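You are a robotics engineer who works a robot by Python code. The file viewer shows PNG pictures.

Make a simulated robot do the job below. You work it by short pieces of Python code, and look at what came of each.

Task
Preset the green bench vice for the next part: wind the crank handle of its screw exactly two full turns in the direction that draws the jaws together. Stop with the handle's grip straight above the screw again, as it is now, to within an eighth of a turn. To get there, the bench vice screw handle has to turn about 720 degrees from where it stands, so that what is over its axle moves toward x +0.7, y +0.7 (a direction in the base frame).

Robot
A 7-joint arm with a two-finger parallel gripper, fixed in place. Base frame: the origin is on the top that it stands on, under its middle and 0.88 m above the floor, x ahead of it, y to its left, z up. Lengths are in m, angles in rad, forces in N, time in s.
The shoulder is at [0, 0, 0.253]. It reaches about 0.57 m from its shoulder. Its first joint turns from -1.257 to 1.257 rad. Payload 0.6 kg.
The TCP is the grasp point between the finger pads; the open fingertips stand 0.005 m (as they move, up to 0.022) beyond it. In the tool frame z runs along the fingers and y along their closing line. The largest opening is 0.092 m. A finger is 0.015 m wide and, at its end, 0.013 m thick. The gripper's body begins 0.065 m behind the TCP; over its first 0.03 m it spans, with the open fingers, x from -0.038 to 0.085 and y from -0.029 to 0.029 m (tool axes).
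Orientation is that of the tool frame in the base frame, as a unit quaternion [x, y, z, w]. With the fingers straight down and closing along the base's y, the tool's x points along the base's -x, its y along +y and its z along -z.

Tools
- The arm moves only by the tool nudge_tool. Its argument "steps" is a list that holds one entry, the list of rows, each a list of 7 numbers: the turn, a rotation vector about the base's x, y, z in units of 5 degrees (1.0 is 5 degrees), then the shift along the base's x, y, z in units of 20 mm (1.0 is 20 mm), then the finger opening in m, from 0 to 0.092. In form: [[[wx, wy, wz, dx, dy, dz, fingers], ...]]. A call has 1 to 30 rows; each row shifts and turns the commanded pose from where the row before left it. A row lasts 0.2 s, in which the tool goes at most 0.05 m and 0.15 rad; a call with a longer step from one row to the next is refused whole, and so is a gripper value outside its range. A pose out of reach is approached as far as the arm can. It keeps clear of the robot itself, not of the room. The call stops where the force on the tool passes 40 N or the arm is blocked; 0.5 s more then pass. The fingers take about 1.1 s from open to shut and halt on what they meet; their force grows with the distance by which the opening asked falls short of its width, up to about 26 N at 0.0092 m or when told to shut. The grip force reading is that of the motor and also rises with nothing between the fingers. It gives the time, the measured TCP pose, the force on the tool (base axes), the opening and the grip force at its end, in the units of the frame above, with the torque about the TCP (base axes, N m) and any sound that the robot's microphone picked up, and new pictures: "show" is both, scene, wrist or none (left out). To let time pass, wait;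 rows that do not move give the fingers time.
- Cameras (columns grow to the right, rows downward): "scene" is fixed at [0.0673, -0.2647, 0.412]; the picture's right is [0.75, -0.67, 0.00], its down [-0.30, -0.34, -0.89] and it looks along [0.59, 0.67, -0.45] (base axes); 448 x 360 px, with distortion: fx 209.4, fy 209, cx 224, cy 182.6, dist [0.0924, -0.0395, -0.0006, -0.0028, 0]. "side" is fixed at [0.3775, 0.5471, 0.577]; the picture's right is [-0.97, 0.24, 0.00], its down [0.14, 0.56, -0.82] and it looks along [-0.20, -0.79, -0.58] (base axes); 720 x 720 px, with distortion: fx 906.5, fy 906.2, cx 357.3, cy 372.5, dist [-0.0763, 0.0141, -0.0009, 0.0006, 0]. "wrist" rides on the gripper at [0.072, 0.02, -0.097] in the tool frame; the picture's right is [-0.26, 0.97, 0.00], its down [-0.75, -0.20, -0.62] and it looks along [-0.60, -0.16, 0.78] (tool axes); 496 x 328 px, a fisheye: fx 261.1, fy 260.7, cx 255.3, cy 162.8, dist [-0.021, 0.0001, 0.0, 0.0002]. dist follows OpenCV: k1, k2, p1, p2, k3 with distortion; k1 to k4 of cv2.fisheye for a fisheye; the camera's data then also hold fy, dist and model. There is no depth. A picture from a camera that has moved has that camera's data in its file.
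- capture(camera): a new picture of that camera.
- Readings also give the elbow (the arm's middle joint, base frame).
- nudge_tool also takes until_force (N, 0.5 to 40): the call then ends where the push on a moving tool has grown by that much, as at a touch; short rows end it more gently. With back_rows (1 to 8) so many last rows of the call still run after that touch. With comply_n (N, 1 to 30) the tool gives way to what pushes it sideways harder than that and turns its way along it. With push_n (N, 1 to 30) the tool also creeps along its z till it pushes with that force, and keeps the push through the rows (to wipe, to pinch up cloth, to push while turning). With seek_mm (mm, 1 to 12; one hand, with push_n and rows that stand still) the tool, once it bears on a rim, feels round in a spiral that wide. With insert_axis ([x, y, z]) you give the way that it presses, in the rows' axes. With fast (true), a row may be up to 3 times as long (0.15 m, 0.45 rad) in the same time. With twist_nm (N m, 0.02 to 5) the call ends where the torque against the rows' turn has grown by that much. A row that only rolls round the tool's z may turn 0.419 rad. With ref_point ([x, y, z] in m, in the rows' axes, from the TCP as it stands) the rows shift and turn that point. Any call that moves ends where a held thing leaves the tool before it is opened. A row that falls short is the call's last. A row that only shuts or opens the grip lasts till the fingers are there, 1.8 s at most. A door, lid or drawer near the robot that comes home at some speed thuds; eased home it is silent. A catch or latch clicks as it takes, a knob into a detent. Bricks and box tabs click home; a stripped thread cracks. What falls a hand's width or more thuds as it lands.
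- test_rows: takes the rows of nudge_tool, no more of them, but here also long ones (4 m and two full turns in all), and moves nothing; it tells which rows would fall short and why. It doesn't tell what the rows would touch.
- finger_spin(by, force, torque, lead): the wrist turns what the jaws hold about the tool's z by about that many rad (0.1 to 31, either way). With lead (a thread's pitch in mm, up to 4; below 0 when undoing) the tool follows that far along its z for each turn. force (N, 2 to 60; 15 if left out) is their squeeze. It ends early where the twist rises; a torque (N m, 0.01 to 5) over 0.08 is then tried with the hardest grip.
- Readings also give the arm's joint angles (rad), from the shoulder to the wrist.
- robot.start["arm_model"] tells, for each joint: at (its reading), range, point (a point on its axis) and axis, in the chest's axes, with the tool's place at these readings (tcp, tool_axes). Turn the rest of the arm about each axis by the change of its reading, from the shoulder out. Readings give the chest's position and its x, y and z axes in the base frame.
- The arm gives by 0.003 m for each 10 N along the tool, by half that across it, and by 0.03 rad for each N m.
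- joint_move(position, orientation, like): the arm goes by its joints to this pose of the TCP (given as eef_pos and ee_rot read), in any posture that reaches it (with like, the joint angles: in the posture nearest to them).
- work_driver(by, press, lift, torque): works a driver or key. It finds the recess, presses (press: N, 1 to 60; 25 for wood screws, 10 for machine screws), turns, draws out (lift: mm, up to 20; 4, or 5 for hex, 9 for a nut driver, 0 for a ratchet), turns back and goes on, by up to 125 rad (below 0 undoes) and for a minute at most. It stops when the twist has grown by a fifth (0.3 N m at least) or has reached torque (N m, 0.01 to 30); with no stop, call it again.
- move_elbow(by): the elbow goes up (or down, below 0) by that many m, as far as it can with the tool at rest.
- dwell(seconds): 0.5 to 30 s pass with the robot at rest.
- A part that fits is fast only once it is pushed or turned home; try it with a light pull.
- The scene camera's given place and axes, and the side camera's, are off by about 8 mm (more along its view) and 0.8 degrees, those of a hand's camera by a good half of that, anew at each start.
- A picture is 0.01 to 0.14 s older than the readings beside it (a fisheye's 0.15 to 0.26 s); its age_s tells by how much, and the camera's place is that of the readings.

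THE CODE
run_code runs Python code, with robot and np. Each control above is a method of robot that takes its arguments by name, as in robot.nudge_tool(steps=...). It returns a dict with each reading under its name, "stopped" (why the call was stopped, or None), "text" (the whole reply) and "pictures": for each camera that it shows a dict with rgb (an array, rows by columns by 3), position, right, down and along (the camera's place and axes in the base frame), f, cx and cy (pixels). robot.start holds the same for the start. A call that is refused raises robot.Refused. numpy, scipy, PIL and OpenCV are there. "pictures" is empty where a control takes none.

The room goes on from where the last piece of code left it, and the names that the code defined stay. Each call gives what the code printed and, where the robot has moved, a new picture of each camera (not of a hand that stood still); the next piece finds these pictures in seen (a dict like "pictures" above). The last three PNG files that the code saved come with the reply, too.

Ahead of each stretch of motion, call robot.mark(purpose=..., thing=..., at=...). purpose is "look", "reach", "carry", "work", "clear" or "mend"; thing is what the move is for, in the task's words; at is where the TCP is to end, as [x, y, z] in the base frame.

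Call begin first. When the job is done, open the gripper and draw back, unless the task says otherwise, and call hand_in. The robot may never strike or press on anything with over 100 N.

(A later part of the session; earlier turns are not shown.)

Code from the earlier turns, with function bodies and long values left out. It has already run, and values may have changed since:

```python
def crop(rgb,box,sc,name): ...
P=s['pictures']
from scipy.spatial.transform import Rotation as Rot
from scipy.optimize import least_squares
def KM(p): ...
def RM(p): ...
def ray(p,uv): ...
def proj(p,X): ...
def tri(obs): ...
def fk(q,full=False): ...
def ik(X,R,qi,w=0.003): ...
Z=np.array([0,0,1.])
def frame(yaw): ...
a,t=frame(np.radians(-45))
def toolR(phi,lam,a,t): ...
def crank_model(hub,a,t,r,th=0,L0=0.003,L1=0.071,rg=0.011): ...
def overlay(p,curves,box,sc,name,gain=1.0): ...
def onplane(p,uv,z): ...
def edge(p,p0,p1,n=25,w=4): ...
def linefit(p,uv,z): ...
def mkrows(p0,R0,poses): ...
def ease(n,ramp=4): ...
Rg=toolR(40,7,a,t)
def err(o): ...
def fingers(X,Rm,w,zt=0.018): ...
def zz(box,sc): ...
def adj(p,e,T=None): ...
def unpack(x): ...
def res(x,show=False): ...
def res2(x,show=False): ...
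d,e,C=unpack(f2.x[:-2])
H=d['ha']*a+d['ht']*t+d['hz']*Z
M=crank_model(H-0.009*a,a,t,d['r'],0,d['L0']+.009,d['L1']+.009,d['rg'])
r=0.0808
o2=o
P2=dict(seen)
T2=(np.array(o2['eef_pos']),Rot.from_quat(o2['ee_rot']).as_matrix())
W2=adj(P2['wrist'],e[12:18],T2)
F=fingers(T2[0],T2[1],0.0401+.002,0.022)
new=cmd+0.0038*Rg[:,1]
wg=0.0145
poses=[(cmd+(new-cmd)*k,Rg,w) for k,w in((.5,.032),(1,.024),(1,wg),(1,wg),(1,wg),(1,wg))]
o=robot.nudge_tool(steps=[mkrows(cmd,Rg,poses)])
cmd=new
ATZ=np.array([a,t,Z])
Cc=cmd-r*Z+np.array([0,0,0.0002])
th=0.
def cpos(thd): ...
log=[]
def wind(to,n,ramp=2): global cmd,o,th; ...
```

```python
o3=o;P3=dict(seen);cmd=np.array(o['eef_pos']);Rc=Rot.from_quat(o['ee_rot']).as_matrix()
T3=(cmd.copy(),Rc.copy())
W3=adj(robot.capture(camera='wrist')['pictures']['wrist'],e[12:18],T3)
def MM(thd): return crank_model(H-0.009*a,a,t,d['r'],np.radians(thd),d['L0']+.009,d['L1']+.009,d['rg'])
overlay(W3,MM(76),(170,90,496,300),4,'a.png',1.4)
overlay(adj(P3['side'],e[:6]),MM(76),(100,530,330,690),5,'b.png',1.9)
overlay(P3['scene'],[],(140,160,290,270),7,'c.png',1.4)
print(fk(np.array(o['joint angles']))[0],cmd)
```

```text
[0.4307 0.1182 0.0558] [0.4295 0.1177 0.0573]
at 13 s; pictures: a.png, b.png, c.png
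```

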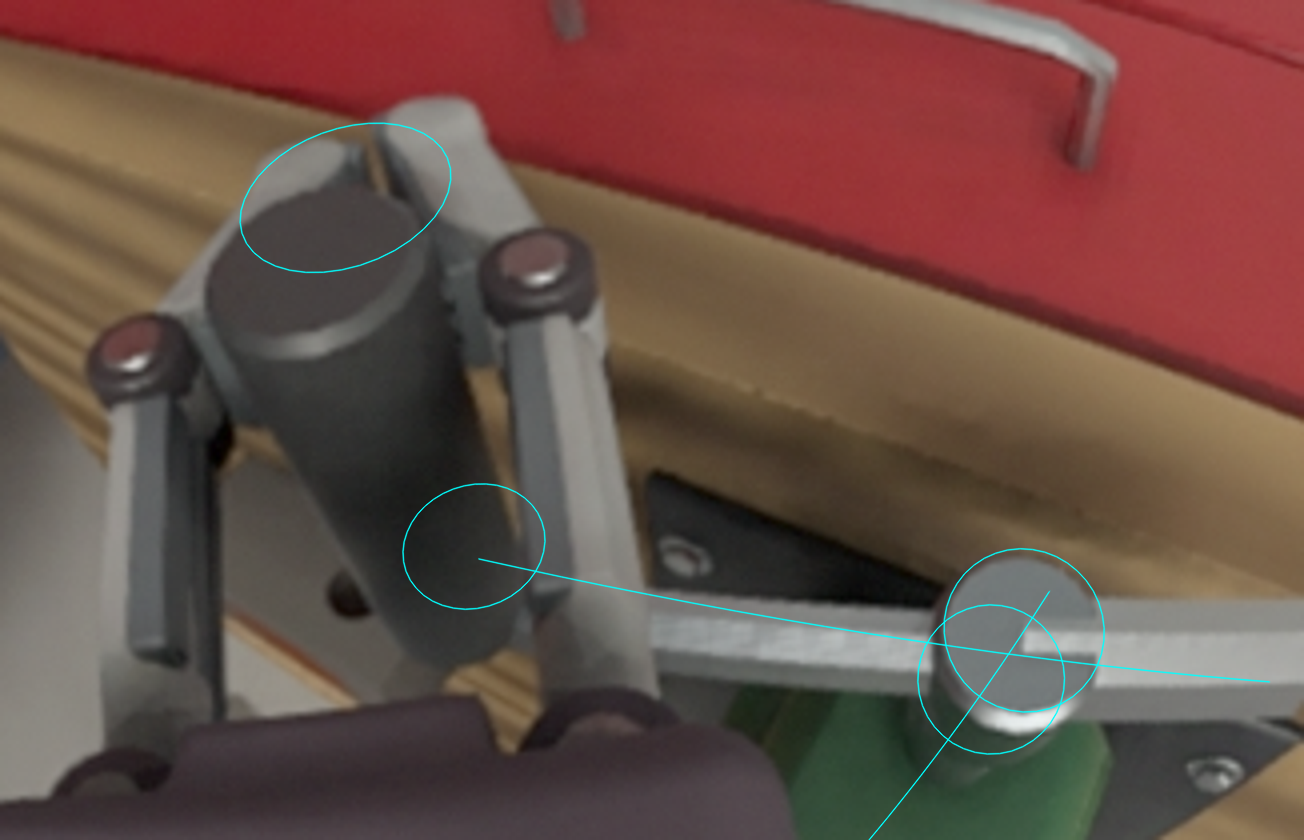

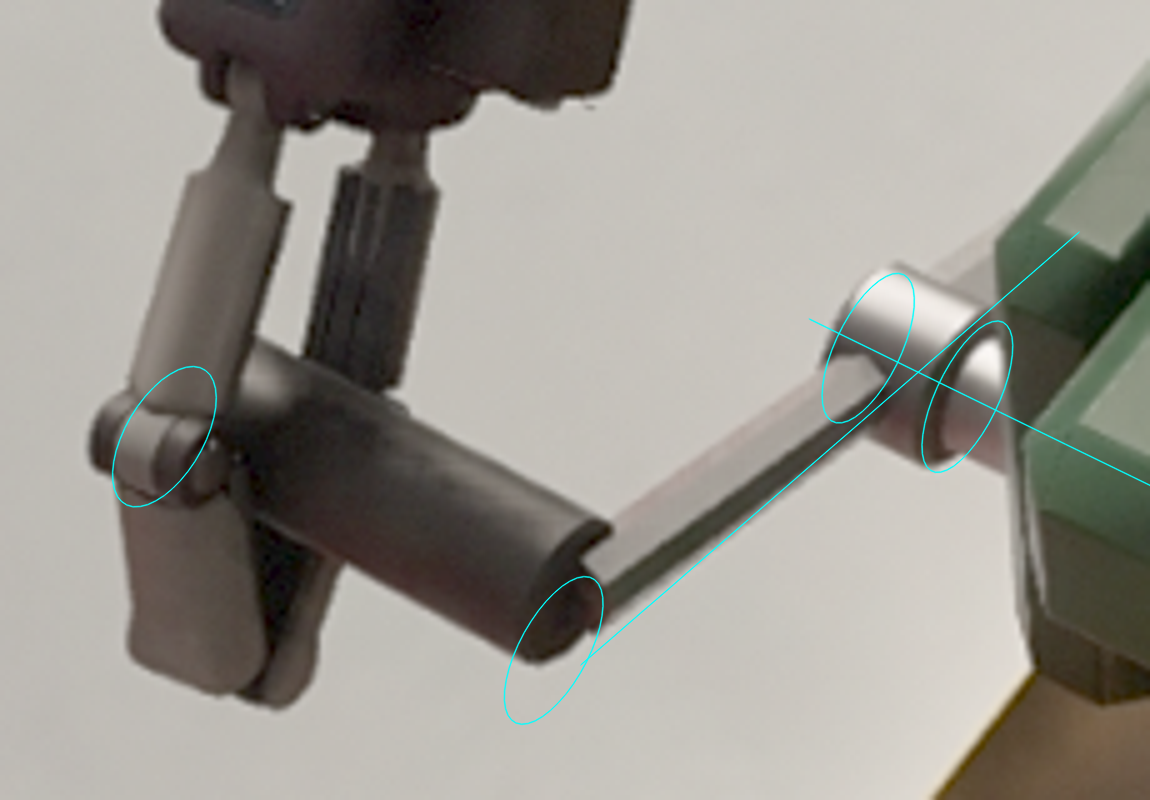

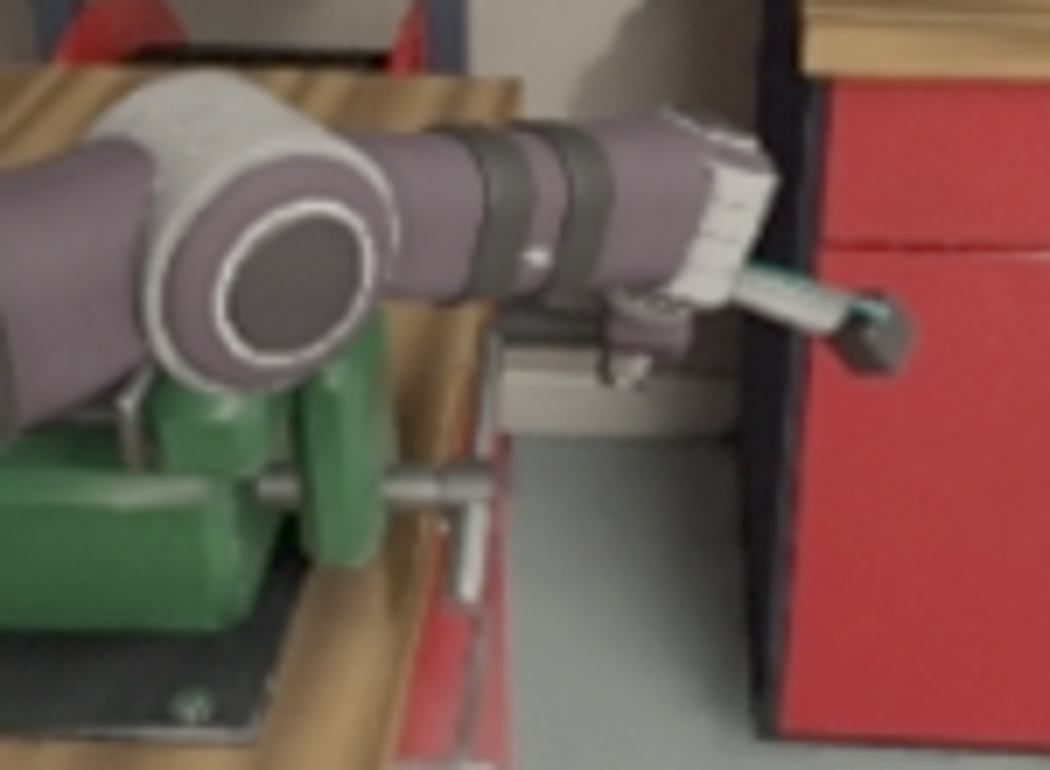

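```python
wa=zz((170,90),4);sa=zz((100,530),5)
SIDE=adj(P['side'],e[:6])
def rs(x):
    thd,da,rr=x[:3];Hh=H+da*a;h=np.radians(thd);Gc=Hh+rr*(np.cos(h)*Z+np.sin(h)*t)
    W=dict(W3);W['position']=W3['position']+x[3:6]
    return np.r_[proj(W,Gc+d['L1']*a)[0]-wa(320,272),proj(W,Hh)[0]-wa(1017,645),proj(SIDE,Gc+d['L0']*a)[0]-sa(567,592),proj(SIDE,Hh)[0]-sa(868,340),x[3:6]/.0015,da/.002]
g=least_squares(rs,[67,0,.081,0,0,0],x_scale=[1,.001,.001,.001,.001,.001]);print(g.x,g.fun.round(1))
def grip_in_tool(W,T,uv):
    # outer end face centre: ray cut with the plane a = end of the grip; then slide along a to the tool's x=0 plane
    oo,dd=ray(W,uv);E=oo+dd*((H@a+d['L1'])-oo@a)/(dd@a)
    X=E-a*((E-T[0])@T[1][:,0])/(a@T[1][:,0]);return T[1].T@(X-T[0]),np.degrees(np.arctan2((E-H)@t,(E-H)@Z))%360,np.hypot((E-H)@t,(E-H)@Z)
print(grip_in_tool(W3,T3,wa(320,272)))
print(grip_in_tool(W2,T2,zz((165,85),5)(474,222)))
gt=grip_in_tool(W3,T3,wa(320,272))[0]
Ft=Rc.T@o3['force'];Tt=Rc.T@o3['wrist_torque'];print('F tool',Ft,'couple at grip',Tt-np.cross(gt,Ft))
overlay(W3,MM(g.x[0]),(170,90,496,300),4,'a.png',1.4)
overlay(adj(P3['side'],e[:6]),MM(g.x[0]),(100,530,330,690),5,'b.png',1.9)
```

```text
[70.1858  0.0005  0.0788  0.0004 -0.0009 -0.0022] [ 0.   0.1  0.3 -0.6  0.1  0.1 -0.3  1.4  0.3 -0.6 -1.5  0.2]
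(array([-0.    , -0.0013, -0.0199]), np.float64(68.49148788908803), np.float64(0.07963206677785521))
(array([ 0.    ,  0.0045, -0.0036]), np.float64(359.23962986128487), np.float64(0.08120522058576285))
F tool [ 4.2464 -7.8359  5.9856] couple at grip [0.1471 0.0355 0.0916]
at 13 s; pictures: a.png, b.png
```

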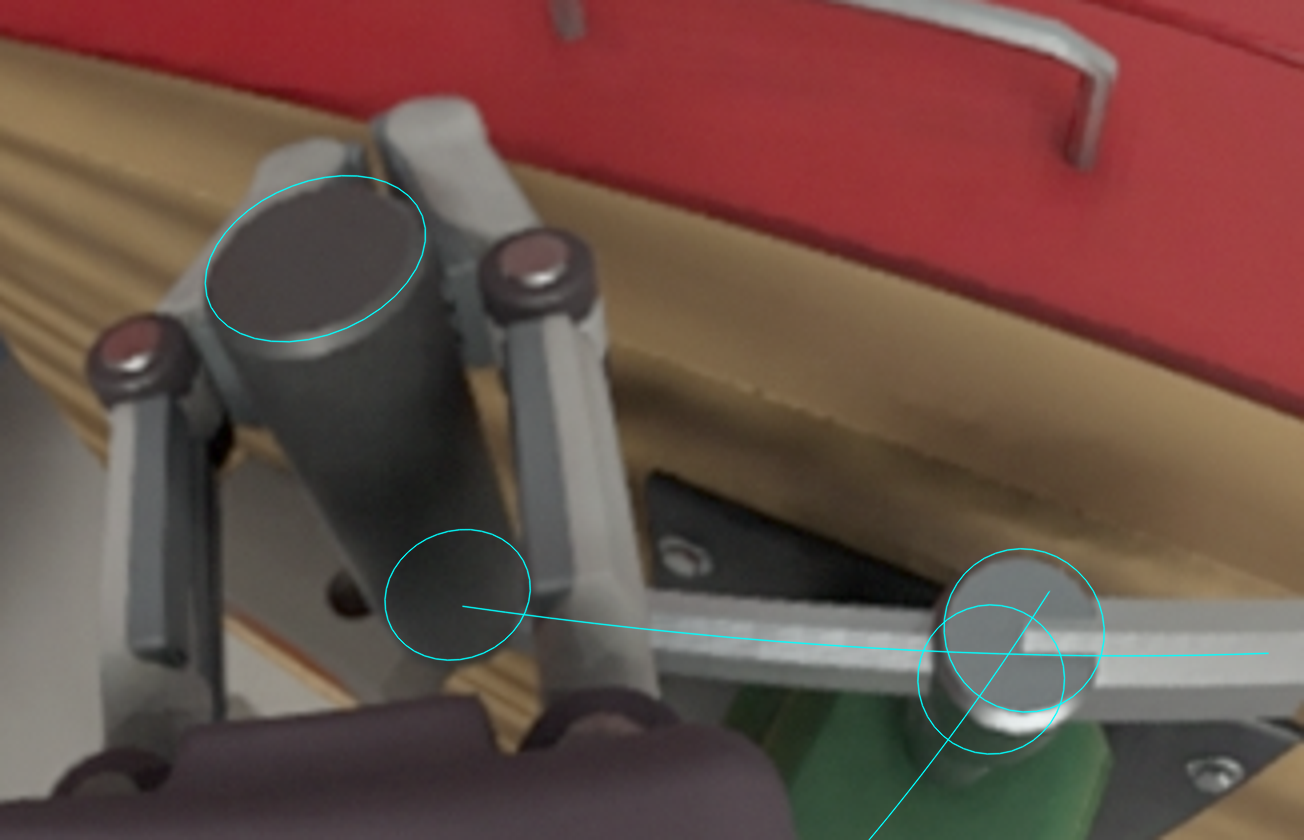

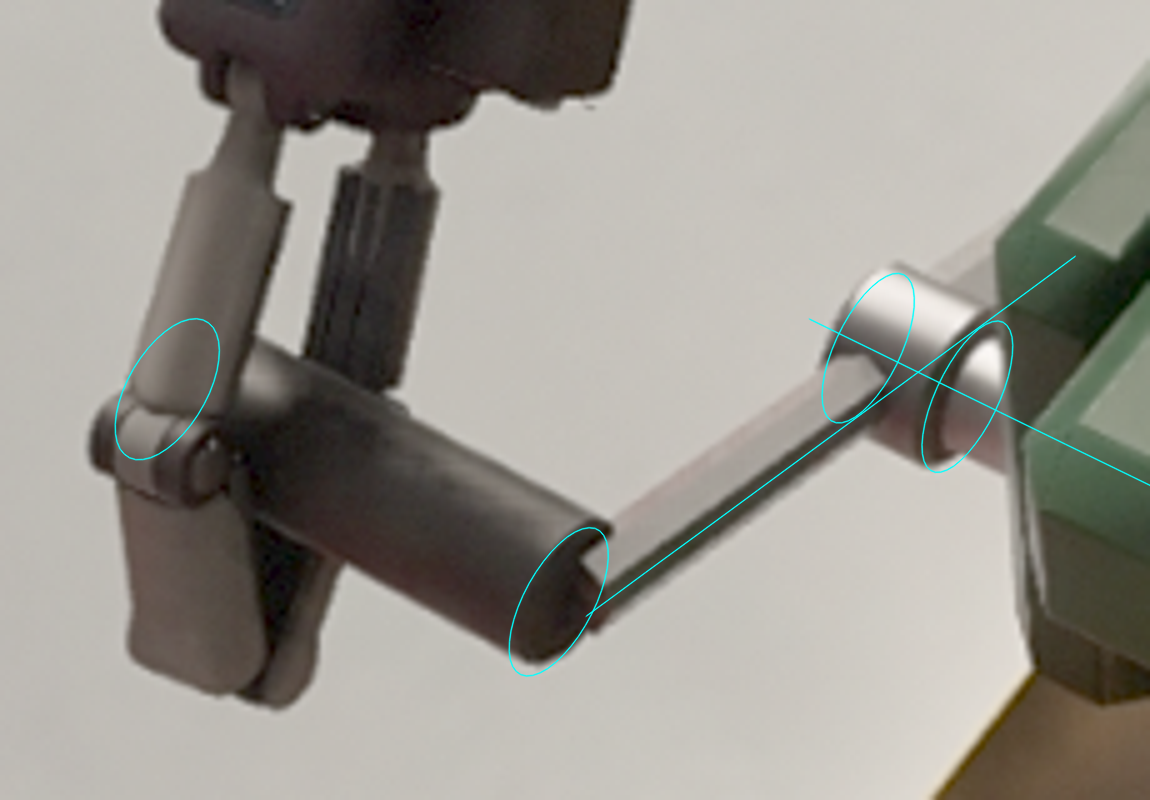

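```python
import time
rg_=0.0107
def sim(betas,zprof,N0,mu,R,et,ez,er,phi=40.,free=0.,rate=35.,dt=0.002,z_init=None):
    # betas: grid in degrees; zprof: (len(betas),K) planned place of the grip along the tool z
    K=np.broadcast(zprof[0],N0,mu,R,et,ez,er,free).shape
    ph=np.radians(phi);zt_,zz_=np.sin(ph),-np.cos(ph);yt_,yz_=-np.cos(ph),-np.sin(ph)
    n=int((betas[-1]-betas[0])/rate/dt);bs=np.linspace(betas[0],betas[-1],n)
    r0=0.08;rt=r0+er;thv=np.radians(bs[0]+90-phi)+np.zeros(K);om=np.zeros(K)
    dy=np.zeros(K);dz=np.zeros(K);vy=np.zeros(K);vz=np.zeros(K);sp=np.zeros(K);sm=np.zeros(K)
    kc=12000.;kt=8000.;kg=2800.;pen=N0/kg+N0*2/kc;zprev=None;thp=thv.copy();Fs=[];Zs=[];Bs=[]
    idx=np.interp(bs,betas,np.arange(len(betas)));i0=np.minimum(idx.astype(int),len(betas)-2);fr=idx-i0
    for i,b in enumerate(bs):
        h=np.radians(b+90-phi);zp=zprof[i0[i]]*(1-fr[i])+zprof[i0[i]+1]*fr[i]
        S,Cs=np.sin(thv),np.cos(thv)
        gt_=et+rt*S-r0*np.sin(h);gz_=ez+rt*Cs-r0*np.cos(h)
        yg=gt_*yt_+gz_*yz_-dy;zg=gt_*zt_+gz_*zz_+zp-dz
        ay=np.abs(yg);two=ay*kc<=N0
        Nl=np.where(two,N0+kc*ay,(pen/2+ay)/(1/kc+1/(4*kg)));Nu=np.where(two,N0-kc*ay,0)
        Np=np.where(yg>0,Nl,Nu);Nm=np.where(yg>0,Nu,Nl)
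        dzg=0 if zprev is None else zg-zprev;zprev=zg;dth=(thv-thp)*(1-free);thp=thv.copy()
        sp=np.clip(sp+dzg-rg_*dth,-mu*Np/kt,mu*Np/kt);sm=np.clip(sm+dzg+rg_*dth,-mu*Nm/kt,mu*Nm/kt)
        fp,fm=-kt*sp,-kt*sm;Fy=Nm-Np;Fz=fp+fm
        Ft=(Fy*yt_+Fz*zt_)*Cs-(Fy*yz_+Fz*zz_)*S+(fm-fp)*rg_/rt*(1-free)
        v=om+dt*(Ft-10*om)/0.3;om=np.sign(v)*np.maximum(np.abs(v)-dt*R/0.3,0);thv=thv+dt*om/rt
        vy=vy+dt*(-Fy-5500*dy-180*vy)/2;vz=vz+dt*(-Fz-3300*dz-140*vz)/2;dy=dy+dt*vy;dz=dz+dt*vz
        if i%25==0:Fs.append(np.hypot(Fy,Fz));Zs.append(zg);Bs.append(b)
    return np.array(Bs),np.array(Fs),np.array(Zs)
# replay of the first quarter turn
mu=np.array([.6,1,1.5,1,1,1,.6,1]);R=np.array([2,2,2,6,10,2,10,10.]);fr=np.array([0,0,0,0,0,1,1,1.])
B,F,Zg=sim(np.array([-50,40.]),np.full((2,8),-.0036),16.4,mu,R,0,0,0,free=fr)
print('mu',mu,'R',R,'free',fr)
for i in range(0,len(B),6):print(int(B[i]+50),F[i].round(0),(Zg[i]*1000).round(0))
print(int(B[-1]+50),F[-1].round(0),(Zg[-1]*1000).round(0))
```

```text
mu [0.6 1.  1.5 1.  1.  1.  0.6 1. ] R [ 2.  2.  2.  6. 10.  2. 10. 10.] free [0. 0. 0. 0. 0. 1. 1. 1.]
0 [0. 0. 0. 0. 0. 0. 0. 0.] [-4. -4. -4. -4. -4. -4. -4. -4.]
10 [ 5.  6.  6. 10. 14.  3. 11. 11.] [-4. -4. -4. -4. -4. -4. -4. -4.]
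21 [ 6.  7.  9. 11. 15.  3. 11. 11.] [-5. -4. -4. -4. -4. -4. -4. -4.]
31 [ 6.  7.  9. 12. 15.  3. 11. 11.] [-6. -5. -4. -6. -6. -4. -4. -4.]
42 [ 6.  7.  9. 11. 15.  2. 10. 10.] [-8. -7. -6. -8. -8. -4. -4. -4.]
52 [ 4.  6.  8. 10. 13.  2. 11. 11.] [-10.  -9.  -8. -10. -10.  -4.  -4.  -4.]
63 [ 8.  9. 10. 12. 15.  3. 11. 11.] [-12. -11. -11. -12. -13.  -4.  -4.  -4.]
73 [16. 16. 16. 19. 22.  3. 11. 11.] [-13. -13. -13. -14. -14.  -4.  -4.  -4.]
84 [26. 25. 25. 28. 31.  3. 11. 11.] [-15. -14. -14. -15. -16.  -4.  -4.  -4.]
89 [30. 30. 30. 33. 35.  3. 11. 11.] [-15. -15. -15. -16. -17.  -4.  -4.  -4.]
at 13 s; pictures: none, as the robot has not moved
```

```python
rs_=np.random.default_rng(0);NS=60
S_=dict(mu=rs_.uniform(.7,1.6,NS),R=rs_.uniform(.5,6,NS),et=rs_.normal(0,.001,NS),ez=rs_.normal(0,.001,NS),er=rs_.normal(0,.0007,NS))
bet=np.arange(-60,301,5.)
def prof(b,b1,b2,slope=1.,zmid=0.):
    # rolling from b1 to b2 (degrees), standing between
    b=np.asarray(b,float);L=slope*rg_*np.radians(b2-b1);u=(b-b1)%360
    k=np.where(u<180,np.clip(u/(b2-b1),0,1),1-np.clip((u-180)/(b2-b1),0,1))
    return zmid+L/2-L*k
cands=[(b1,b2,sl_,N0,dr) for b1,b2,sl_ in[(-20,60,1),(-10,70,1),(0,80,1),(10,90,1),(0,60,1),(10,70,1),(20,80,1),(-10,90,1),(0,70,1.15),(10,75,1.2)] for N0 in(4,8) for dr in(0,.001)]
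zp=np.array([prof(bet,*c[:3]) for c in cands]).T[:,:,None]
t0_=time.time()
B,F,Zg=sim(bet,zp,np.array([c[3] for c in cands])[:,None],S_['mu'],S_['R'],S_['et'],S_['ez'],S_['er']+np.array([c[4] for c in cands])[:,None],rate=45.)
print(time.time()-t0_)
for j,c in enumerate(cands):
    fm=F[:,j].max(0);print(c,'F med %.0f p90 %.0f max %.0f'%(np.median(fm),np.percentile(fm,90),fm.max()),'z range med %.1f %.1f  worst %.1f %.1f'%tuple(1000*np.array([np.median(Zg[:,j].min(0)),np.median(Zg[:,j].max(0)),Zg[:,j].min(),Zg[:,j].max()])))
```

```text
2.4617221355438232
(-20, 60, 1, 4, 0) F med 24 p90 51 max 70 z range med -11.4 11.5  worst -27.3 33.9
(-20, 60, 1, 4, 0.001) F med 24 p90 36 max 88 z range med -11.0 12.0  worst -32.2 39.1
(-20, 60, 1, 8, 0) F med 21 p90 48 max 60 z range med -10.7 11.6  worst -19.8 23.8
(-20, 60, 1, 8, 0.001) F med 25 p90 33 max 50 z range med -11.1 12.1  worst -16.5 20.2
(-10, 70, 1, 4, 0) F med 23 p90 50 max 70 z range med -11.3 11.4  worst -25.4 32.2
(-10, 70, 1, 4, 0.001) F med 24 p90 35 max 86 z range med -10.9 12.0  worst -30.4 37.2
(-10, 70, 1, 8, 0) F med 22 p90 47 max 57 z range med -10.5 11.6  worst -20.0 23.9
(-10, 70, 1, 8, 0.001) F med 26 p90 34 max 49 z range med -10.8 12.1  worst -17.6 21.5
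(0, 80, 1, 4, 0) F med 26 p90 47 max 70 z range med -11.2 11.4  worst -23.6 30.3
(0, 80, 1, 4, 0.001) F med 26 p90 38 max 86 z range med -10.7 11.5  worst -28.5 35.4
(0, 80, 1, 8, 0) F med 24 p90 45 max 54 z range med -10.3 11.4  worst -20.1 24.0
(0, 80, 1, 8, 0.001) F med 28 p90 37 max 47 z range med -10.8 11.6  worst -17.8 21.7
(10, 90, 1, 4, 0) F med 28 p90 43 max 70 z range med -10.4 10.7  worst -21.7 28.4
(10, 90, 1, 4, 0.001) F med 30 p90 39 max 86 z range med -10.1 10.8  worst -26.7 33.5
(10, 90, 1, 8, 0) F med 28 p90 43 max 52 z range med -10.3 10.7  worst -20.2 24.2
(10, 90, 1, 8, 0.001) F med 32 p90 39 max 45 z range med -10.5 11.0  worst -17.9 21.9
(0, 60, 1, 4, 0) F med 27 p90 47 max 71 z range med -11.5 11.4  worst -25.4 32.1
(0, 60, 1, 4, 0.001) F med 31 p90 39 max 88 z range med -11.4 12.6  worst -30.3 37.2
(0, 60, 1, 8, 0) F med 28 p90 45 max 54 z range med -10.9 11.4  worst -18.2 22.2
(0, 60, 1, 8, 0.001) F med 32 p90 39 max 47 z range med -11.2 12.7  worst -17.1 19.8
(10, 70, 1, 4, 0) F med 28 p90 43 max 70 z range med -11.1 11.3  worst -23.6 30.3
(10, 70, 1, 4, 0.001) F med 31 p90 39 max 86 z range med -11.1 12.3  worst -28.5 35.4
(10, 70, 1, 8, 0) F med 28 p90 43 max 52 z range med -10.8 11.2  worst -18.4 22.4
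(10, 70, 1, 8, 0.001) F med 33 p90 39 max 45 z range med -11.1 12.7  worst -17.1 20.1
(20, 80, 1, 4, 0) F med 29 p90 40 max 72 z range med -10.8 11.0  worst -22.1 29.3
(20, 80, 1, 4, 0.001) F med 34 p90 41 max 88 z range med -10.8 12.0  worst -27.2 34.3
(20, 80, 1, 8, 0) F med 31 p90 43 max 49 z range med -10.7 10.9  worst -18.5 22.6
(20, 80, 1, 8, 0.001) F med 36 p90 43 max 50 z range med -10.9 12.2  worst -16.7 20.3
(-10, 90, 1, 4, 0) F med 23 p90 50 max 70 z range med -11.3 12.0  worst -23.6 30.3
(-10, 90, 1, 4, 0.001) F med 22 p90 35 max 86 z range med -10.8 11.2  worst -28.5 35.4
(-10, 90, 1, 8, 0) F med 21 p90 47 max 57 z range med -11.0 11.9  worst -21.8 25.8
(-10, 90, 1, 8, 0.001) F med 25 p90 34 max 49 z range med -11.0 11.5  worst -19.5 23.4
(0, 70, 1.15, 4, 0) F med 23 p90 49 max 67 z range med -11.3 11.4  worst -24.3 30.9
(0, 70, 1.15, 4, 0.001) F med 24 p90 35 max 83 z range med -10.9 11.9  worst -29.2 36.0
(0, 70, 1.15, 8, 0) F med 22 p90 47 max 55 z range med -10.5 11.5  worst -20.1 24.0
(0, 70, 1.15, 8, 0.001) F med 26 p90 34 max 48 z range med -10.8 12.1  worst -17.8 21.6
(10, 75, 1.2, 4, 0) F med 25 p90 45 max 66 z range med -11.2 11.4  worst -22.5 29.2
(10, 75, 1.2, 4, 0.001) F med 26 p90 37 max 83 z range med -10.7 11.7  worst -27.5 34.2
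(10, 75, 1.2, 8, 0) F med 25 p90 44 max 52 z range med -10.4 11.4  worst -20.0 24.0
(10, 75, 1.2, 8, 0.001) F med 28 p90 36 max 46 z range med -10.8 11.9  worst -17.6 21.6
at 13 s; pictures: none, as the robot has not moved
```

```python
r=0.0803
Cg=0.2215*a+0.301*t+0.0445*Z     # centre of the circle of the held point of the grip
def pose(thd,phi,zg=0.008,lam=7,yg=0.):
    R=toolR(phi,lam,a,t);h=np.radians(thd)
    return Cg+r*(np.cos(h)*Z+np.sin(h)*t)-zg*R[:,2]-yg*R[:,1],R
qn=np.array(o3['joint angles'])
for thd,phis in((30,range(40,121,15)),(30,range(40,-21,-15)),(60,range(40,121,10)),(60,range(40,-1,-10)),(120,range(40,101,15)),(120,range(40,9,-10)),(180,range(40,-21,-15)),(240,range(40,-41,-15)),(280,range(40,-41,-15)),(280,range(40,91,15)),(360,range(40,-31,-15))):
    q=qn.copy()
    for ph in phis:
        X,R=pose(thd,ph);q,er_=ik(X,R,q);pts_=fk(q,True)[2]
        print(thd,ph,'err %.4f'%er_,q.round(2),'elbow',(ATZ@pts_[3]).round(2),'wrist',(ATZ@pts_[5]).round(2))
```

```text
30 40 err 0.0002 [ 0.09  0.96 -0.13  1.21 -0.83  0.44 -1.98] elbow [0.13 0.11 0.34] wrist [0.25 0.22 0.26]
30 55 err 0.0001 [ 0.2   1.   -0.11  1.4  -0.96  0.12 -2.21] elbow [0.15 0.09 0.34] wrist [0.24 0.19 0.22]
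30 70 err 0.0000 [ 0.32  1.17 -0.05  1.4  -1.15 -0.09 -2.45] elbow [0.16 0.08 0.31] wrist [0.24 0.16 0.18]
30 85 err 0.0001 [ 0.42  1.44  0.04  1.22 -1.34 -0.16 -2.62] elbow [0.18 0.07 0.25] wrist [0.24 0.15 0.13]
30 100 err 0.0003 [ 0.47  1.83  0.22  0.74 -1.47 -0.09 -2.62] elbow [0.17 0.06 0.18] wrist [0.24 0.15 0.08]
30 115 err 0.0189 [ 0.5   2.06  0.56  0.6  -1.47  0.12 -2.74] elbow [0.15 0.06 0.15] wrist [0.23 0.16 0.06]
30 40 err 0.0002 [ 0.09  0.96 -0.13  1.21 -0.83  0.44 -1.98] elbow [0.13 0.11 0.34] wrist [0.25 0.22 0.26]
30 25 err 0.0002 [ 0.06  1.07  0.02  0.83 -0.67  0.92 -1.84] elbow [0.13 0.12 0.32] wrist [0.24 0.26 0.29]
30 10 err 0.0083 [-0.08  1.32  0.21  0.25 -0.04  1.47 -2.2 ] elbow [0.12 0.15 0.28] wrist [0.24 0.3  0.3 ]
30 -5 err 0.0338 [-0.18  1.32  0.05  0.24 -0.    1.55 -2.16] elbow [0.11 0.16 0.28] wrist [0.22 0.31 0.3 ]
30 -20 err 0.0603 [-0.25  1.33 -0.08  0.24 -0.    1.63 -2.11] elbow [0.1  0.16 0.28] wrist [0.2  0.33 0.3 ]
60 40 err 0.0001 [ 0.05  1.17 -0.09  0.95 -0.77  0.46 -1.91] elbow [0.14 0.12 0.31] wrist [0.25 0.25 0.23]
60 50 err 0.0001 [ 0.11  1.16 -0.09  1.12 -0.84  0.21 -2.06] elbow [0.14 0.11 0.31] wrist [0.24 0.22 0.21]
60 60 err 0.0000 [ 0.17  1.23 -0.06  1.18 -0.94  0.02 -2.21] elbow [0.15 0.11 0.29] wrist [0.24 0.21 0.18]
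60 70 err 0.0000 [ 0.25  1.36 -0.02  1.14 -1.07 -0.11 -2.35] elbow [0.16 0.1  0.27] wrist [0.24 0.19 0.15]
60 80 err 0.0001 [ 0.31  1.54  0.04  0.99 -1.19 -0.16 -2.45] elbow [0.17 0.09 0.23] wrist [0.24 0.18 0.12]
60 90 err 0.0002 [ 0.35  1.82  0.15  0.64 -1.28 -0.13 -2.46] elbow [0.16 0.08 0.18] wrist [0.24 0.18 0.08]
60 100 err 0.0077 [ 0.49  2.06  0.82  0.62 -1.1   0.41 -2.86] elbow [0.15 0.06 0.15] wrist [0.24 0.18 0.06]
60 110 err 0.0269 [ 0.43  2.06  0.6   0.59 -1.29  0.12 -2.77] elbow [0.14 0.07 0.15] wrist [0.22 0.18 0.05]
60 120 err 0.0219 [-0.11  2.06 -0.74  0.5  -0.15 -1.66 -1.05] elbow [0.11 0.12 0.15] wrist [0.23 0.19 0.01]
60 40 err 0.0001 [ 0.05  1.17 -0.09  0.95 -0.77  0.46 -1.91] elbow [0.14 0.12 0.31] wrist [0.25 0.25 0.23]
60 30 err 0.0002 [ 0.04  1.27  0.06  0.65 -0.63  0.84 -1.86] elbow [0.14 0.13 0.29] wrist [0.24 0.28 0.25]
60 20 err 0.0052 [-0.06  1.42  0.3   0.26 -0.07  1.25 -2.23] elbow [0.12 0.15 0.26] wrist [0.24 0.3  0.26]
60 10 err 0.0214 [-0.13  1.41  0.2   0.24 -0.    1.32 -2.21] elbow [0.11 0.16 0.26] wrist [0.22 0.31 0.27]
60 0 err 0.0387 [-0.19  1.4   0.1   0.24 -0.    1.37 -2.15] elbow [0.11 0.16 0.26] wrist [0.21 0.32 0.27]
120 40 err 0.0001 [ 0.06  1.51 -0.07  0.71 -0.72  0.39 -1.99] elbow [0.14 0.13 0.24] wrist [0.24 0.25 0.15]
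120 55 err 0.0001 [ 0.16  1.58 -0.04  0.83 -0.86  0.08 -2.19] elbow [0.15 0.11 0.23] wrist [0.25 0.21 0.11]
120 70 err 0.0002 [ 0.28  1.87  0.09  0.52 -1.02  0.04 -2.32] elbow [0.15 0.09 0.17] wrist [0.24 0.19 0.07]
120 85 err 0.0147 [ 0.47  2.06  0.71  0.64 -0.86  0.37 -2.91] elbow [0.15 0.06 0.15] wrist [0.23 0.18 0.04]
120 100 err 0.0292 [-0.18  2.06 -0.89  0.66 -0.39 -1.47 -1.21] elbow [0.11 0.12 0.15] wrist [0.22 0.18 0.01]
120 40 err 0.0001 [ 0.06  1.51 -0.07  0.71 -0.72  0.39 -1.99] elbow [0.14 0.13 0.24] wrist [0.24 0.25 0.15]
120 30 err 0.0004 [ 0.03  1.59  0.13  0.44 -0.49  0.78 -2.04] elbow [0.14 0.13 0.23] wrist [0.24 0.27 0.17]
120 20 err 0.0091 [-0.07  1.64  0.31  0.24 -0.03  1.04 -2.33] elbow [0.12 0.15 0.22] wrist [0.24 0.29 0.18]
120 10 err 0.0244 [-0.14  1.61  0.2   0.24  0.    1.11 -2.25] elbow [0.11 0.15 0.22] wrist [0.22 0.31 0.19]
180 40 err 0.0002 [ 0.17  1.46 -0.18  1.14 -0.81  0.12 -2.28] elbow [0.16 0.11 0.25] wrist [0.25 0.18 0.11]
180 25 err 0.0001 [ 0.05  1.42 -0.18  1.   -0.65  0.42 -2.08] elbow [0.14 0.13 0.26] wrist [0.24 0.22 0.14]
180 10 err 0.0004 [ 0.    1.57 -0.01  0.55 -0.39  0.95 -2.04] elbow [0.14 0.13 0.23] wrist [0.24 0.27 0.15]
180 -5 err 0.0186 [-0.12  1.7   0.04  0.24 -0.01  1.25 -2.22] elbow [0.11 0.15 0.21] wrist [0.23 0.29 0.16]
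180 -20 err 0.0444 [-0.21  1.7  -0.09  0.24  0.    1.34 -2.13] elbow [0.1  0.16 0.21] wrist [0.21 0.31 0.16]
240 40 err 0.0002 [ 0.31  1.18 -0.28  1.6  -0.96  0.11 -2.55] elbow [0.17 0.08 0.3 ] wrist [0.25 0.11 0.15]
240 25 err 0.0000 [ 0.13  1.09 -0.31  1.54 -0.75  0.3  -2.33] elbow [0.15 0.1  0.32] wrist [0.24 0.15 0.18]
240 10 err 0.0001 [-0.    1.11 -0.31  1.35 -0.61  0.61 -2.13] elbow [0.13 0.12 0.32] wrist [0.24 0.2  0.19]
240 -5 err 0.0002 [-0.05  1.25 -0.23  0.99 -0.47  1.02 -2.  ] elbow [0.13 0.14 0.29] wrist [0.24 0.25 0.19]
240 -20 err 0.0046 [-0.11  1.61 -0.12  0.27 -0.05  1.58 -2.2 ] elbow [0.12 0.15 0.22] wrist [0.24 0.29 0.19]
240 -35 err 0.0298 [-0.2   1.65 -0.25  0.24 -0.    1.67 -2.17] elbow [0.11 0.15 0.21] wrist [0.22 0.31 0.18]
280 40 err 0.0002 [ 0.32  0.93 -0.31  1.75 -0.98  0.23 -2.53] elbow [0.15 0.07 0.35] wrist [0.25 0.1  0.2 ]
280 25 err 0.0000 [ 0.14  0.85 -0.33  1.66 -0.78  0.44 -2.32] elbow [0.13 0.09 0.36] wrist [0.24 0.14 0.23]
280 10 err 0.0001 [ 0.01  0.89 -0.32  1.45 -0.64  0.73 -2.13] elbow [0.12 0.11 0.36] wrist [0.24 0.19 0.25]
280 -5 err 0.0001 [-0.05  1.03 -0.25  1.13 -0.52  1.1  -2.  ] elbow [0.12 0.13 0.33] wrist [0.24 0.24 0.25]
280 -20 err 0.0004 [-0.09  1.32 -0.15  0.57 -0.26  1.59 -2.05] elbow [0.12 0.14 0.28] wrist [0.24 0.29 0.24]
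280 -35 err 0.0201 [-0.18  1.53 -0.27  0.24 -0.01  1.84 -2.22] elbow [0.11 0.15 0.24] wrist [0.23 0.31 0.22]
280 40 err 0.0002 [ 0.32  0.93 -0.31  1.75 -0.98  0.23 -2.53] elbow [0.15 0.07 0.35] wrist [0.25 0.1  0.2 ]
280 55 err 0.0000 [ 0.52  1.1  -0.24  1.72 -1.2   0.12 -2.75] elbow [0.17 0.04 0.32] wrist [0.24 0.07 0.17]
280 70 err 0.0001 [ 0.69  1.35 -0.15  1.56 -1.39  0.11 -2.9 ] elbow [0.19 0.02 0.27] wrist [0.24 0.04 0.12]
280 85 err 0.0001 [ 0.89  1.66  0.07  1.27 -1.47  0.26 -2.94] elbow [ 0.19 -0.02  0.21] wrist [0.24 0.03 0.08]
360 40 err 0.0002 [ 0.16  0.81 -0.18  1.46 -0.89  0.41 -2.1 ] elbow [0.13 0.09 0.37] wrist [0.25 0.18 0.27]
360 25 err 0.0001 [ 0.08  0.86 -0.13  1.18 -0.78  0.77 -1.9 ] elbow [0.12 0.1  0.36] wrist [0.24 0.22 0.3 ]
360 10 err 0.0003 [ 0.05  1.06  0.09  0.72 -0.51  1.3  -1.88] elbow [0.13 0.12 0.33] wrist [0.24 0.27 0.31]
360 -5 err 0.0144 [-0.12  1.29  0.05  0.24 -0.02  1.68 -2.2 ] elbow [0.12 0.15 0.28] wrist [0.23 0.3  0.31]
360 -20 err 0.0397 [-0.21  1.3  -0.1   0.24 -0.    1.76 -2.17] elbow [0.11 0.16 0.28] wrist [0.21 0.32 0.31]
at 13 s; pictures: none, as the robot has not moved
```

```python
from scipy.interpolate import PchipInterpolator as Pch
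def sim2(TH,PH,ZP,N0,mu,R,et,ez,er,eth=0.,free=0.,dur=5.,dt=0.002):
    K=np.broadcast(N0,mu,R,et,ez,er,free,eth).shape
    n=int(dur/dt);xs=np.linspace(0,1,n);xg=np.linspace(0,1,len(TH))
    TH,PH,ZP=[np.r_[np.full(150,v[0]),np.interp(xs,xg,v)] for v in(np.radians(TH),np.radians(PH),ZP)]
    r0=0.08;rt=r0+er;thv=TH[0]+eth+np.zeros(K);om=np.zeros(K)
    dy=np.zeros(K);dz=np.zeros(K);vy=np.zeros(K);vz=np.zeros(K);sp=np.zeros(K);sm=np.zeros(K)
    kc=12000.;kt=8000.;kg=3500.;pen1=N0/kg+N0*2/kc;zprev=None;bp=thv+PH[0];Fs=[];Zs=[];Ts=[]
    for i in range(len(TH)):
        h,ph,zp=TH[i],PH[i],ZP[i];zt_,zz_=np.sin(ph),-np.cos(ph);yt_,yz_=-np.cos(ph),-np.sin(ph)
        pen=pen1-0.014*max(0,1-i/100);N1=pen/(1/kg+2/kc)
        S,Cs=np.sin(thv),np.cos(thv)
        gt_=et+rt*S-r0*np.sin(h);gz_=ez+rt*Cs-r0*np.cos(h)
        yg=gt_*yt_+gz_*yz_-dy;zg=gt_*zt_+gz_*zz_+zp-dz
        ay=np.abs(yg);two=ay*kc<=N1
        Nl=np.where(two,N1+kc*ay,np.maximum(0,(pen/2+ay)/(1/kc+1/(4*kg))));Nu=np.where(two,N1-kc*ay,0)
        Np=np.where(yg>0,Nl,Nu);Nm=np.where(yg>0,Nu,Nl)
        dzg=0 if zprev is None else zg-zprev;zprev=zg;dth=(thv+ph-bp)*(1-free);bp=thv+ph
        sp=np.clip(sp+dzg-rg_*dth,-mu*Np/kt,mu*Np/kt);sm=np.clip(sm+dzg+rg_*dth,-mu*Nm/kt,mu*Nm/kt)
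        fp,fm=-kt*sp,-kt*sm;Fy=Nm-Np;Fz=fp+fm
        Ft=(Fy*yt_+Fz*zt_)*Cs-(Fy*yz_+Fz*zz_)*S+(fm-fp)*rg_/rt*(1-free)
        v=om+dt*(Ft-10*om)/0.3;om=np.sign(v)*np.maximum(np.abs(v)-dt*R/0.3,0);thv=thv+dt*om/rt
        vy=vy+dt*(-Fy-5500*dy-180*vy)/2;vz=vz+dt*(-Fz-3300*dz-140*vz)/2;dy=dy+dt*vy;dz=dz+dt*vz
        if i%25==0 or i==len(TH)-1:Fs.append(np.hypot(Fy,Fz));Zs.append(zg);Ts.append(np.degrees(thv-h))
    return np.array(Fs),np.array(Zs),np.array(Ts)
def stroke(keys,zfun,n=100):
    keys=np.array(keys,float);TH=np.linspace(keys[0,0],keys[-1,0],n);PH=Pch(keys[:,0],keys[:,1])(TH);return TH,PH,zfun((TH+PH-90))
def rollz(z0,segs):
    return lambda b: z0+sum(sg*rg_*np.radians(np.clip(b,b1,b2)-b1) for b1,b2,sg in segs)
NS=200
S_=dict(mu=rs_.uniform(.7,1.6,NS),R=rs_.uniform(.5,6,NS),et=rs_.normal(0,.0012,NS),ez=rs_.normal(0,.0012,NS),er=rs_.normal(0,.0005,NS),eth=rs_.normal(0,.015,NS))
def ev(name,keys,zf,N0s=(4,8,12),free=0.):
    F,Zg,Td=sim2(*stroke(keys,zf),np.array(N0s,float)[:,None],free=free,**S_)
    for j,N0 in enumerate(N0s):
        fm=F[:,j].max(0);print(name,'N',N0,'F med %.0f p90 %.0f max %.0f at %.2f'%(np.median(fm),np.percentile(fm,90),fm.max(),np.median(F[:,j].argmax(0))/len(F)),'z med %.1f %.1f worst %.1f %.1f'%tuple(1000*np.array([np.median(Zg[:,j].min(0)),np.median(Zg[:,j].max(0)),Zg[:,j].min(),Zg[:,j].max()])),'end lag',np.percentile(Td[-1,j],[5,50,95]).round(1))
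k1=[(69.5,80),(90,74),(120,64),(170,40),(220,14),(280,-14)]
ev('A none',k1,rollz(.010,[]))
ev('A 100',k1,rollz(.012,[(60,100,-1)]))
ev('A 115',k1,rollz(.012,[(60,115,-1)]))
k2=[(280,66),(320,60),(360,48),(420,31)]
ev('B none',k2,rollz(.008,[]))
ev('B 285',k2,rollz(.005,[(256,285,1)]))
ev('B 285+',k2,rollz(.005,[(256,285,1),(340,370,-1)]))
ev('A 100 free',k1,rollz(.012,[(60,100,-1)]),free=1.)
```

```text
Traceback (most recent call last):
  File "code21", line 38, in <module>
    ev('A none',k1,rollz(.010,[]))
    ~~^^^^^^^^^^^^^^^^^^^^^^^^^^^^
  File "code21", line 34, in ev
    F,Zg,Td=sim2(*stroke(keys,zf),np.array(N0s,float)[:,None],free=free,**S_)
            ~~~~^^^^^^^^^^^^^^^^^^^^^^^^^^^^^^^^^^^^^^^^^^^^^^^^^^^^^^^^^^^^^
  File "code21", line 6, in sim2
    TH,PH,ZP=[np.r_[np.full(150,v[0]),np.interp(xs,xg,v)] for v in(np.radians(TH),np.radians(PH),ZP)]
                                ~^^^
TypeError: 'float' object is not subscriptable
at 13 s; pictures: none, as the robot has not moved
```

```python
def rollz(z0,segs):
    return lambda b: z0+0*np.asarray(b)+sum(sg*rg_*np.radians(np.clip(b,b1,b2)-b1) for b1,b2,sg in segs)
ev('A none',k1,rollz(.010,[]))
ev('A 100',k1,rollz(.012,[(60,100,-1)]))
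ev('A 115',k1,rollz(.012,[(60,115,-1)]))
k2=[(280,66),(320,60),(360,48),(420,31)]
ev('B none',k2,rollz(.008,[]))
ev('B 285',k2,rollz(.005,[(256,285,1)]))
ev('B 285+',k2,rollz(.005,[(256,285,1),(340,370,-1)]))
ev('A 100 free',k1,rollz(.012,[(60,100,-1)]),free=1.)
```

```text
A none N 4 F med 10 p90 13 max 17 at 0.18 z med 6.8 13.8 worst -2.6 21.4 end lag [-6.2 -3.8  4.9]
A none N 8 F med 12 p90 14 max 19 at 0.21 z med 6.7 14.1 worst -3.3 21.0 end lag [-6.5 -4.2  4.3]
A none N 12 F med 13 p90 15 max 20 at 0.24 z med 6.8 14.3 worst -3.6 20.6 end lag [-6.8 -4.5  3.7]
A 100 N 4 F med 7 p90 9 max 16 at 0.44 z med 2.8 12.3 worst -7.8 16.6 end lag [-6.2 -3.8  4.9]
A 100 N 8 F med 8 p90 10 max 18 at 0.49 z med 2.9 12.3 worst -8.4 16.6 end lag [-6.5 -4.2  4.3]
A 100 N 12 F med 9 p90 11 max 19 at 0.51 z med 2.9 12.3 worst -7.7 16.6 end lag [-6.8 -4.5  3.7]
A 115 N 4 F med 7 p90 9 max 15 at 0.56 z med 0.5 12.0 worst -8.1 16.6 end lag [-6.2 -3.8  4.8]
A 115 N 8 F med 8 p90 10 max 18 at 0.86 z med 0.6 12.0 worst -8.1 16.6 end lag [-6.5 -4.2  4.3]
A 115 N 12 F med 9 p90 11 max 19 at 0.86 z med 0.7 12.0 worst -7.3 16.6 end lag [-6.8 -4.5  3.6]
B none N 4 F med 8 p90 11 max 16 at 0.19 z med 4.2 10.4 worst -4.3 22.9 end lag [-6.8 -3.6  5.8]
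B none N 8 F med 9 p90 12 max 19 at 0.21 z med 3.9 10.4 worst -4.4 23.5 end lag [-7.1 -4.1  5.6]
B none N 12 F med 10 p90 13 max 21 at 0.25 z med 3.7 10.4 worst -4.5 23.6 end lag [-7.4 -4.6  5. ]
B 285 N 4 F med 7 p90 10 max 16 at 0.99 z med 4.4 12.0 worst -1.9 25.3 end lag [-6.8 -3.6  5.8]
B 285 N 8 F med 8 p90 11 max 19 at 0.91 z med 4.4 12.0 worst -2.0 25.9 end lag [-7.1 -4.1  5.5]
B 285 N 12 F med 9 p90 12 max 20 at 0.87 z med 4.3 12.0 worst -2.1 25.5 end lag [-7.4 -4.6  4.9]
B 285+ N 4 F med 7 p90 12 max 19 at 0.99 z med 4.3 12.0 worst -2.4 25.7 end lag [-4.3 -1.4  8.5]
B 285+ N 8 F med 8 p90 13 max 22 at 0.99 z med 4.3 12.0 worst -2.5 26.2 end lag [-4.6 -1.8  8.4]
B 285+ N 12 F med 9 p90 13 max 24 at 0.80 z med 4.2 12.0 worst -2.6 26.1 end lag [-4.9 -2.2  7.3]
A 100 free N 4 F med 12 p90 14 max 20 at 0.36 z med 7.7 12.0 worst 4.2 16.6 end lag [-5.3 -3.8 -1.7]
A 100 free N 8 F med 19 p90 22 max 28 at 0.33 z med 9.9 12.0 worst 6.0 16.6 end lag [-7.2 -5.3 -3.5]
A 100 free N 12 F med 21 p90 24 max 30 at 0.33 z med 10.6 12.1 worst 7.4 16.6 end lag [-7.3 -5.8 -3.8]
at 13 s; pictures: none, as the robot has not moved
```

```python
LAM=5.5
cmd=np.array([0.4300,0.1176,0.0562]);Rc=T3[1].copy()
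def PS(thd,phi,zg,w,yg=0.):
    X,R=pose(thd,phi,zg,LAM,yg);return (X,R,w)
kA=[(69.5,79),(90,72),(120,62),(170,39),(220,14),(281,-12)]
kB=[(281,63),(320,59),(360,48),(420,32)]
def strokeP(keys,zf,n,w,ramp=2):
    keys=np.array(keys,float);f_=Pch(keys[:,0],keys[:,1]);out=[]
    for k in ease(n,ramp):
        thd=keys[0,0]+(keys[-1,0]-keys[0,0])*k;ph=float(f_(thd));out.append(PS(thd,ph,float(zf(thd+ph-90)),w))
    return out
def swingP(thd,p0,p1,z0,z1,n,w,ramp=2): return [PS(thd,p0+(p1-p0)*k,z0+(z1-z0)*k,w) for k in ease(n,ramp)]
sw=swingP(69.5,40,79,-.02,.011,8,.036)
A=strokeP(kA,rollz(.011,[(58,95,-1)]),28,.018)
Bs=swingP(281,-12,63,.006,.007,11,.034);Bk=strokeP(kB,rollz(.007,[]),18,.018)
A2=swingP(420,32,85,.008,.011,9,.034)
for nm,ps in(('sw+A',sw[1::2]+A[1::2]+[A[-1]]),('all',sw[3::4]+A[3::4]+Bs[1::3]+Bs[-1:]+Bk[2::3]+A2[2::3]+strokeP([(420,85),(450,72),(480,62)],lambda b:.009,3,.018))):
    print(nm,len(ps),robot.test_rows(steps=[mkrows(cmd,Rc,ps)])['text'])
q=qn.copy();Q=[]
for X,R,w in sw+A+Bs+Bk+A2:
    q,er_=ik(X,R,q);Q.append(np.r_[q,er_])
Q=np.array(Q);print(Q.min(0).round(3),Q.max(0).round(3))
print('start offset',Rc.T@(pose(69.5,40,-.02,7)[0]-cmd))
for ps in(sw,A,Bs,Bk,A2):
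    rw=np.array(mkrows(ps[0][0],ps[0][1],ps));print(np.linalg.norm(rw[:,:3],axis=1).max()*5,np.linalg.norm(rw[:,3:6],axis=1).max()*.02)
```

```text
sw+A 19 every row is in reach
all 26 every row is in reach
[-0.115  0.819 -0.419  0.778 -1.354 -0.221 -2.848  0.   ] [ 0.562  1.659  0.067  1.788 -0.554  1.252 -1.847  0.   ]
start offset [-0.0018 -0.0021  0.0004]
6.500000000000004 0.005340501728686994
4.183097481720443 0.011425319976389722
8.333333333333345 0.0009946138127310939
2.740618682898306 0.012429870743305899
7.5714285714285765 0.001426954523320174
at 13 s; pictures: scene, wrist, side
```

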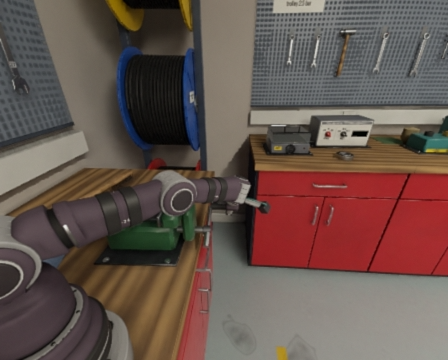

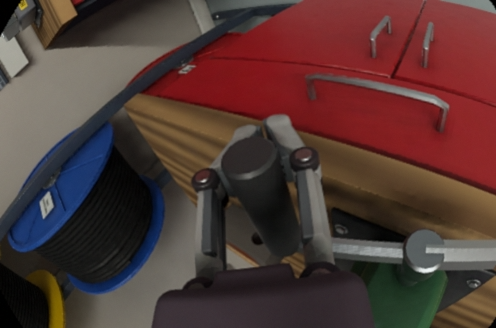

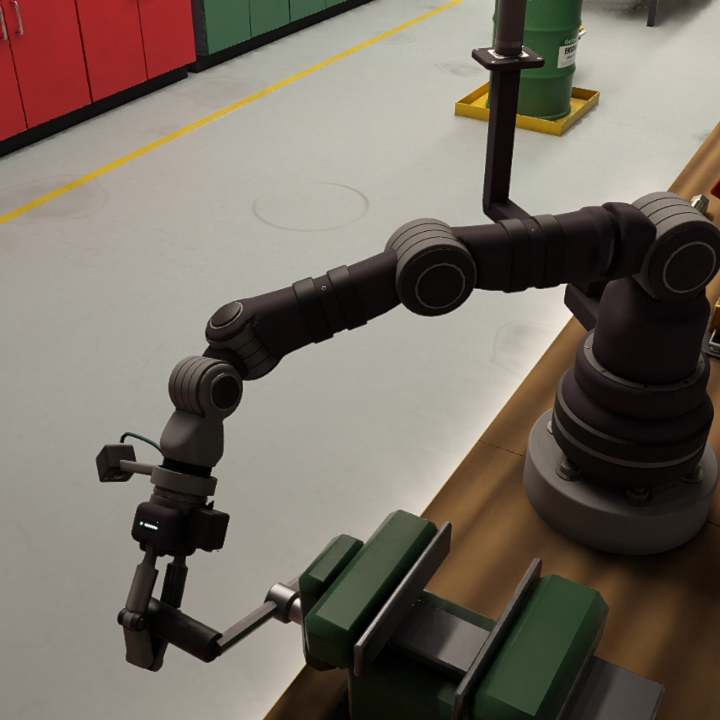

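```python
def go(poses):
    global cmd,Rc,o
    o=robot.nudge_tool(steps=[mkrows(cmd,Rc,poses)]);print(o['text'])
    Xm=np.array(o['eef_pos']);Rm=Rot.from_quat(o['ee_rot']).as_matrix()
    if o['stopped'] is None: cmd,Rc=poses[-1][0].copy(),poses[-1][1].copy()
    else: cmd,Rc=Xm,Rm
    print('pos err tool',Rc.T@(Xm-cmd),'rot err',np.degrees(Rot.from_matrix(Rc.T@Rm).as_rotvec()),'F tool',Rc.T@o['force'],'T tool',Rc.T@o['wrist_torque'])
    log.append(o);return o
robot.mark(purpose="mend",thing="re-seat the crank handle's grip on the finger pads",at=[float(v) for v in sw[-1][0]])
go([(cmd,Rc,.036)]+sw);
```

```text
time_s: 16.6
eef_pos: [0.4144, 0.0989, 0.0758]
ee_rot: [0.725, -0.268, 0.208, -0.599]
force: [-0.9, -0.5, 0.1]
wrist_torque: [-0.01, 0.01, 0.0]
width: 0.0355
grip_force: 0.1
joint angles: [0.255, 1.56, -0.045, 0.969, -1.187, -0.25, -2.409]
elbow: [0.1833, -0.0475, 0.2289]
joints allow a turn about the tool's z of: [6.283, -3.665]
chest position: [0.0008, 0.0004, 0.2522]
chest axes: [[1.0, 0.0, 0.0], [0.0, 1.0, 0.0], [0.0, 0.0, 1.0]]
stops so far: 1, the hardest at 43 N
pos err tool [ 0.0003 -0.0006 -0.0027] rot err [-0.3232  0.0442  0.0779] F tool [-0.3765  0.0907 -0.9592] T tool [-0.0141 -0.      0.0014]
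at 17 s; pictures: scene, wrist, side
```

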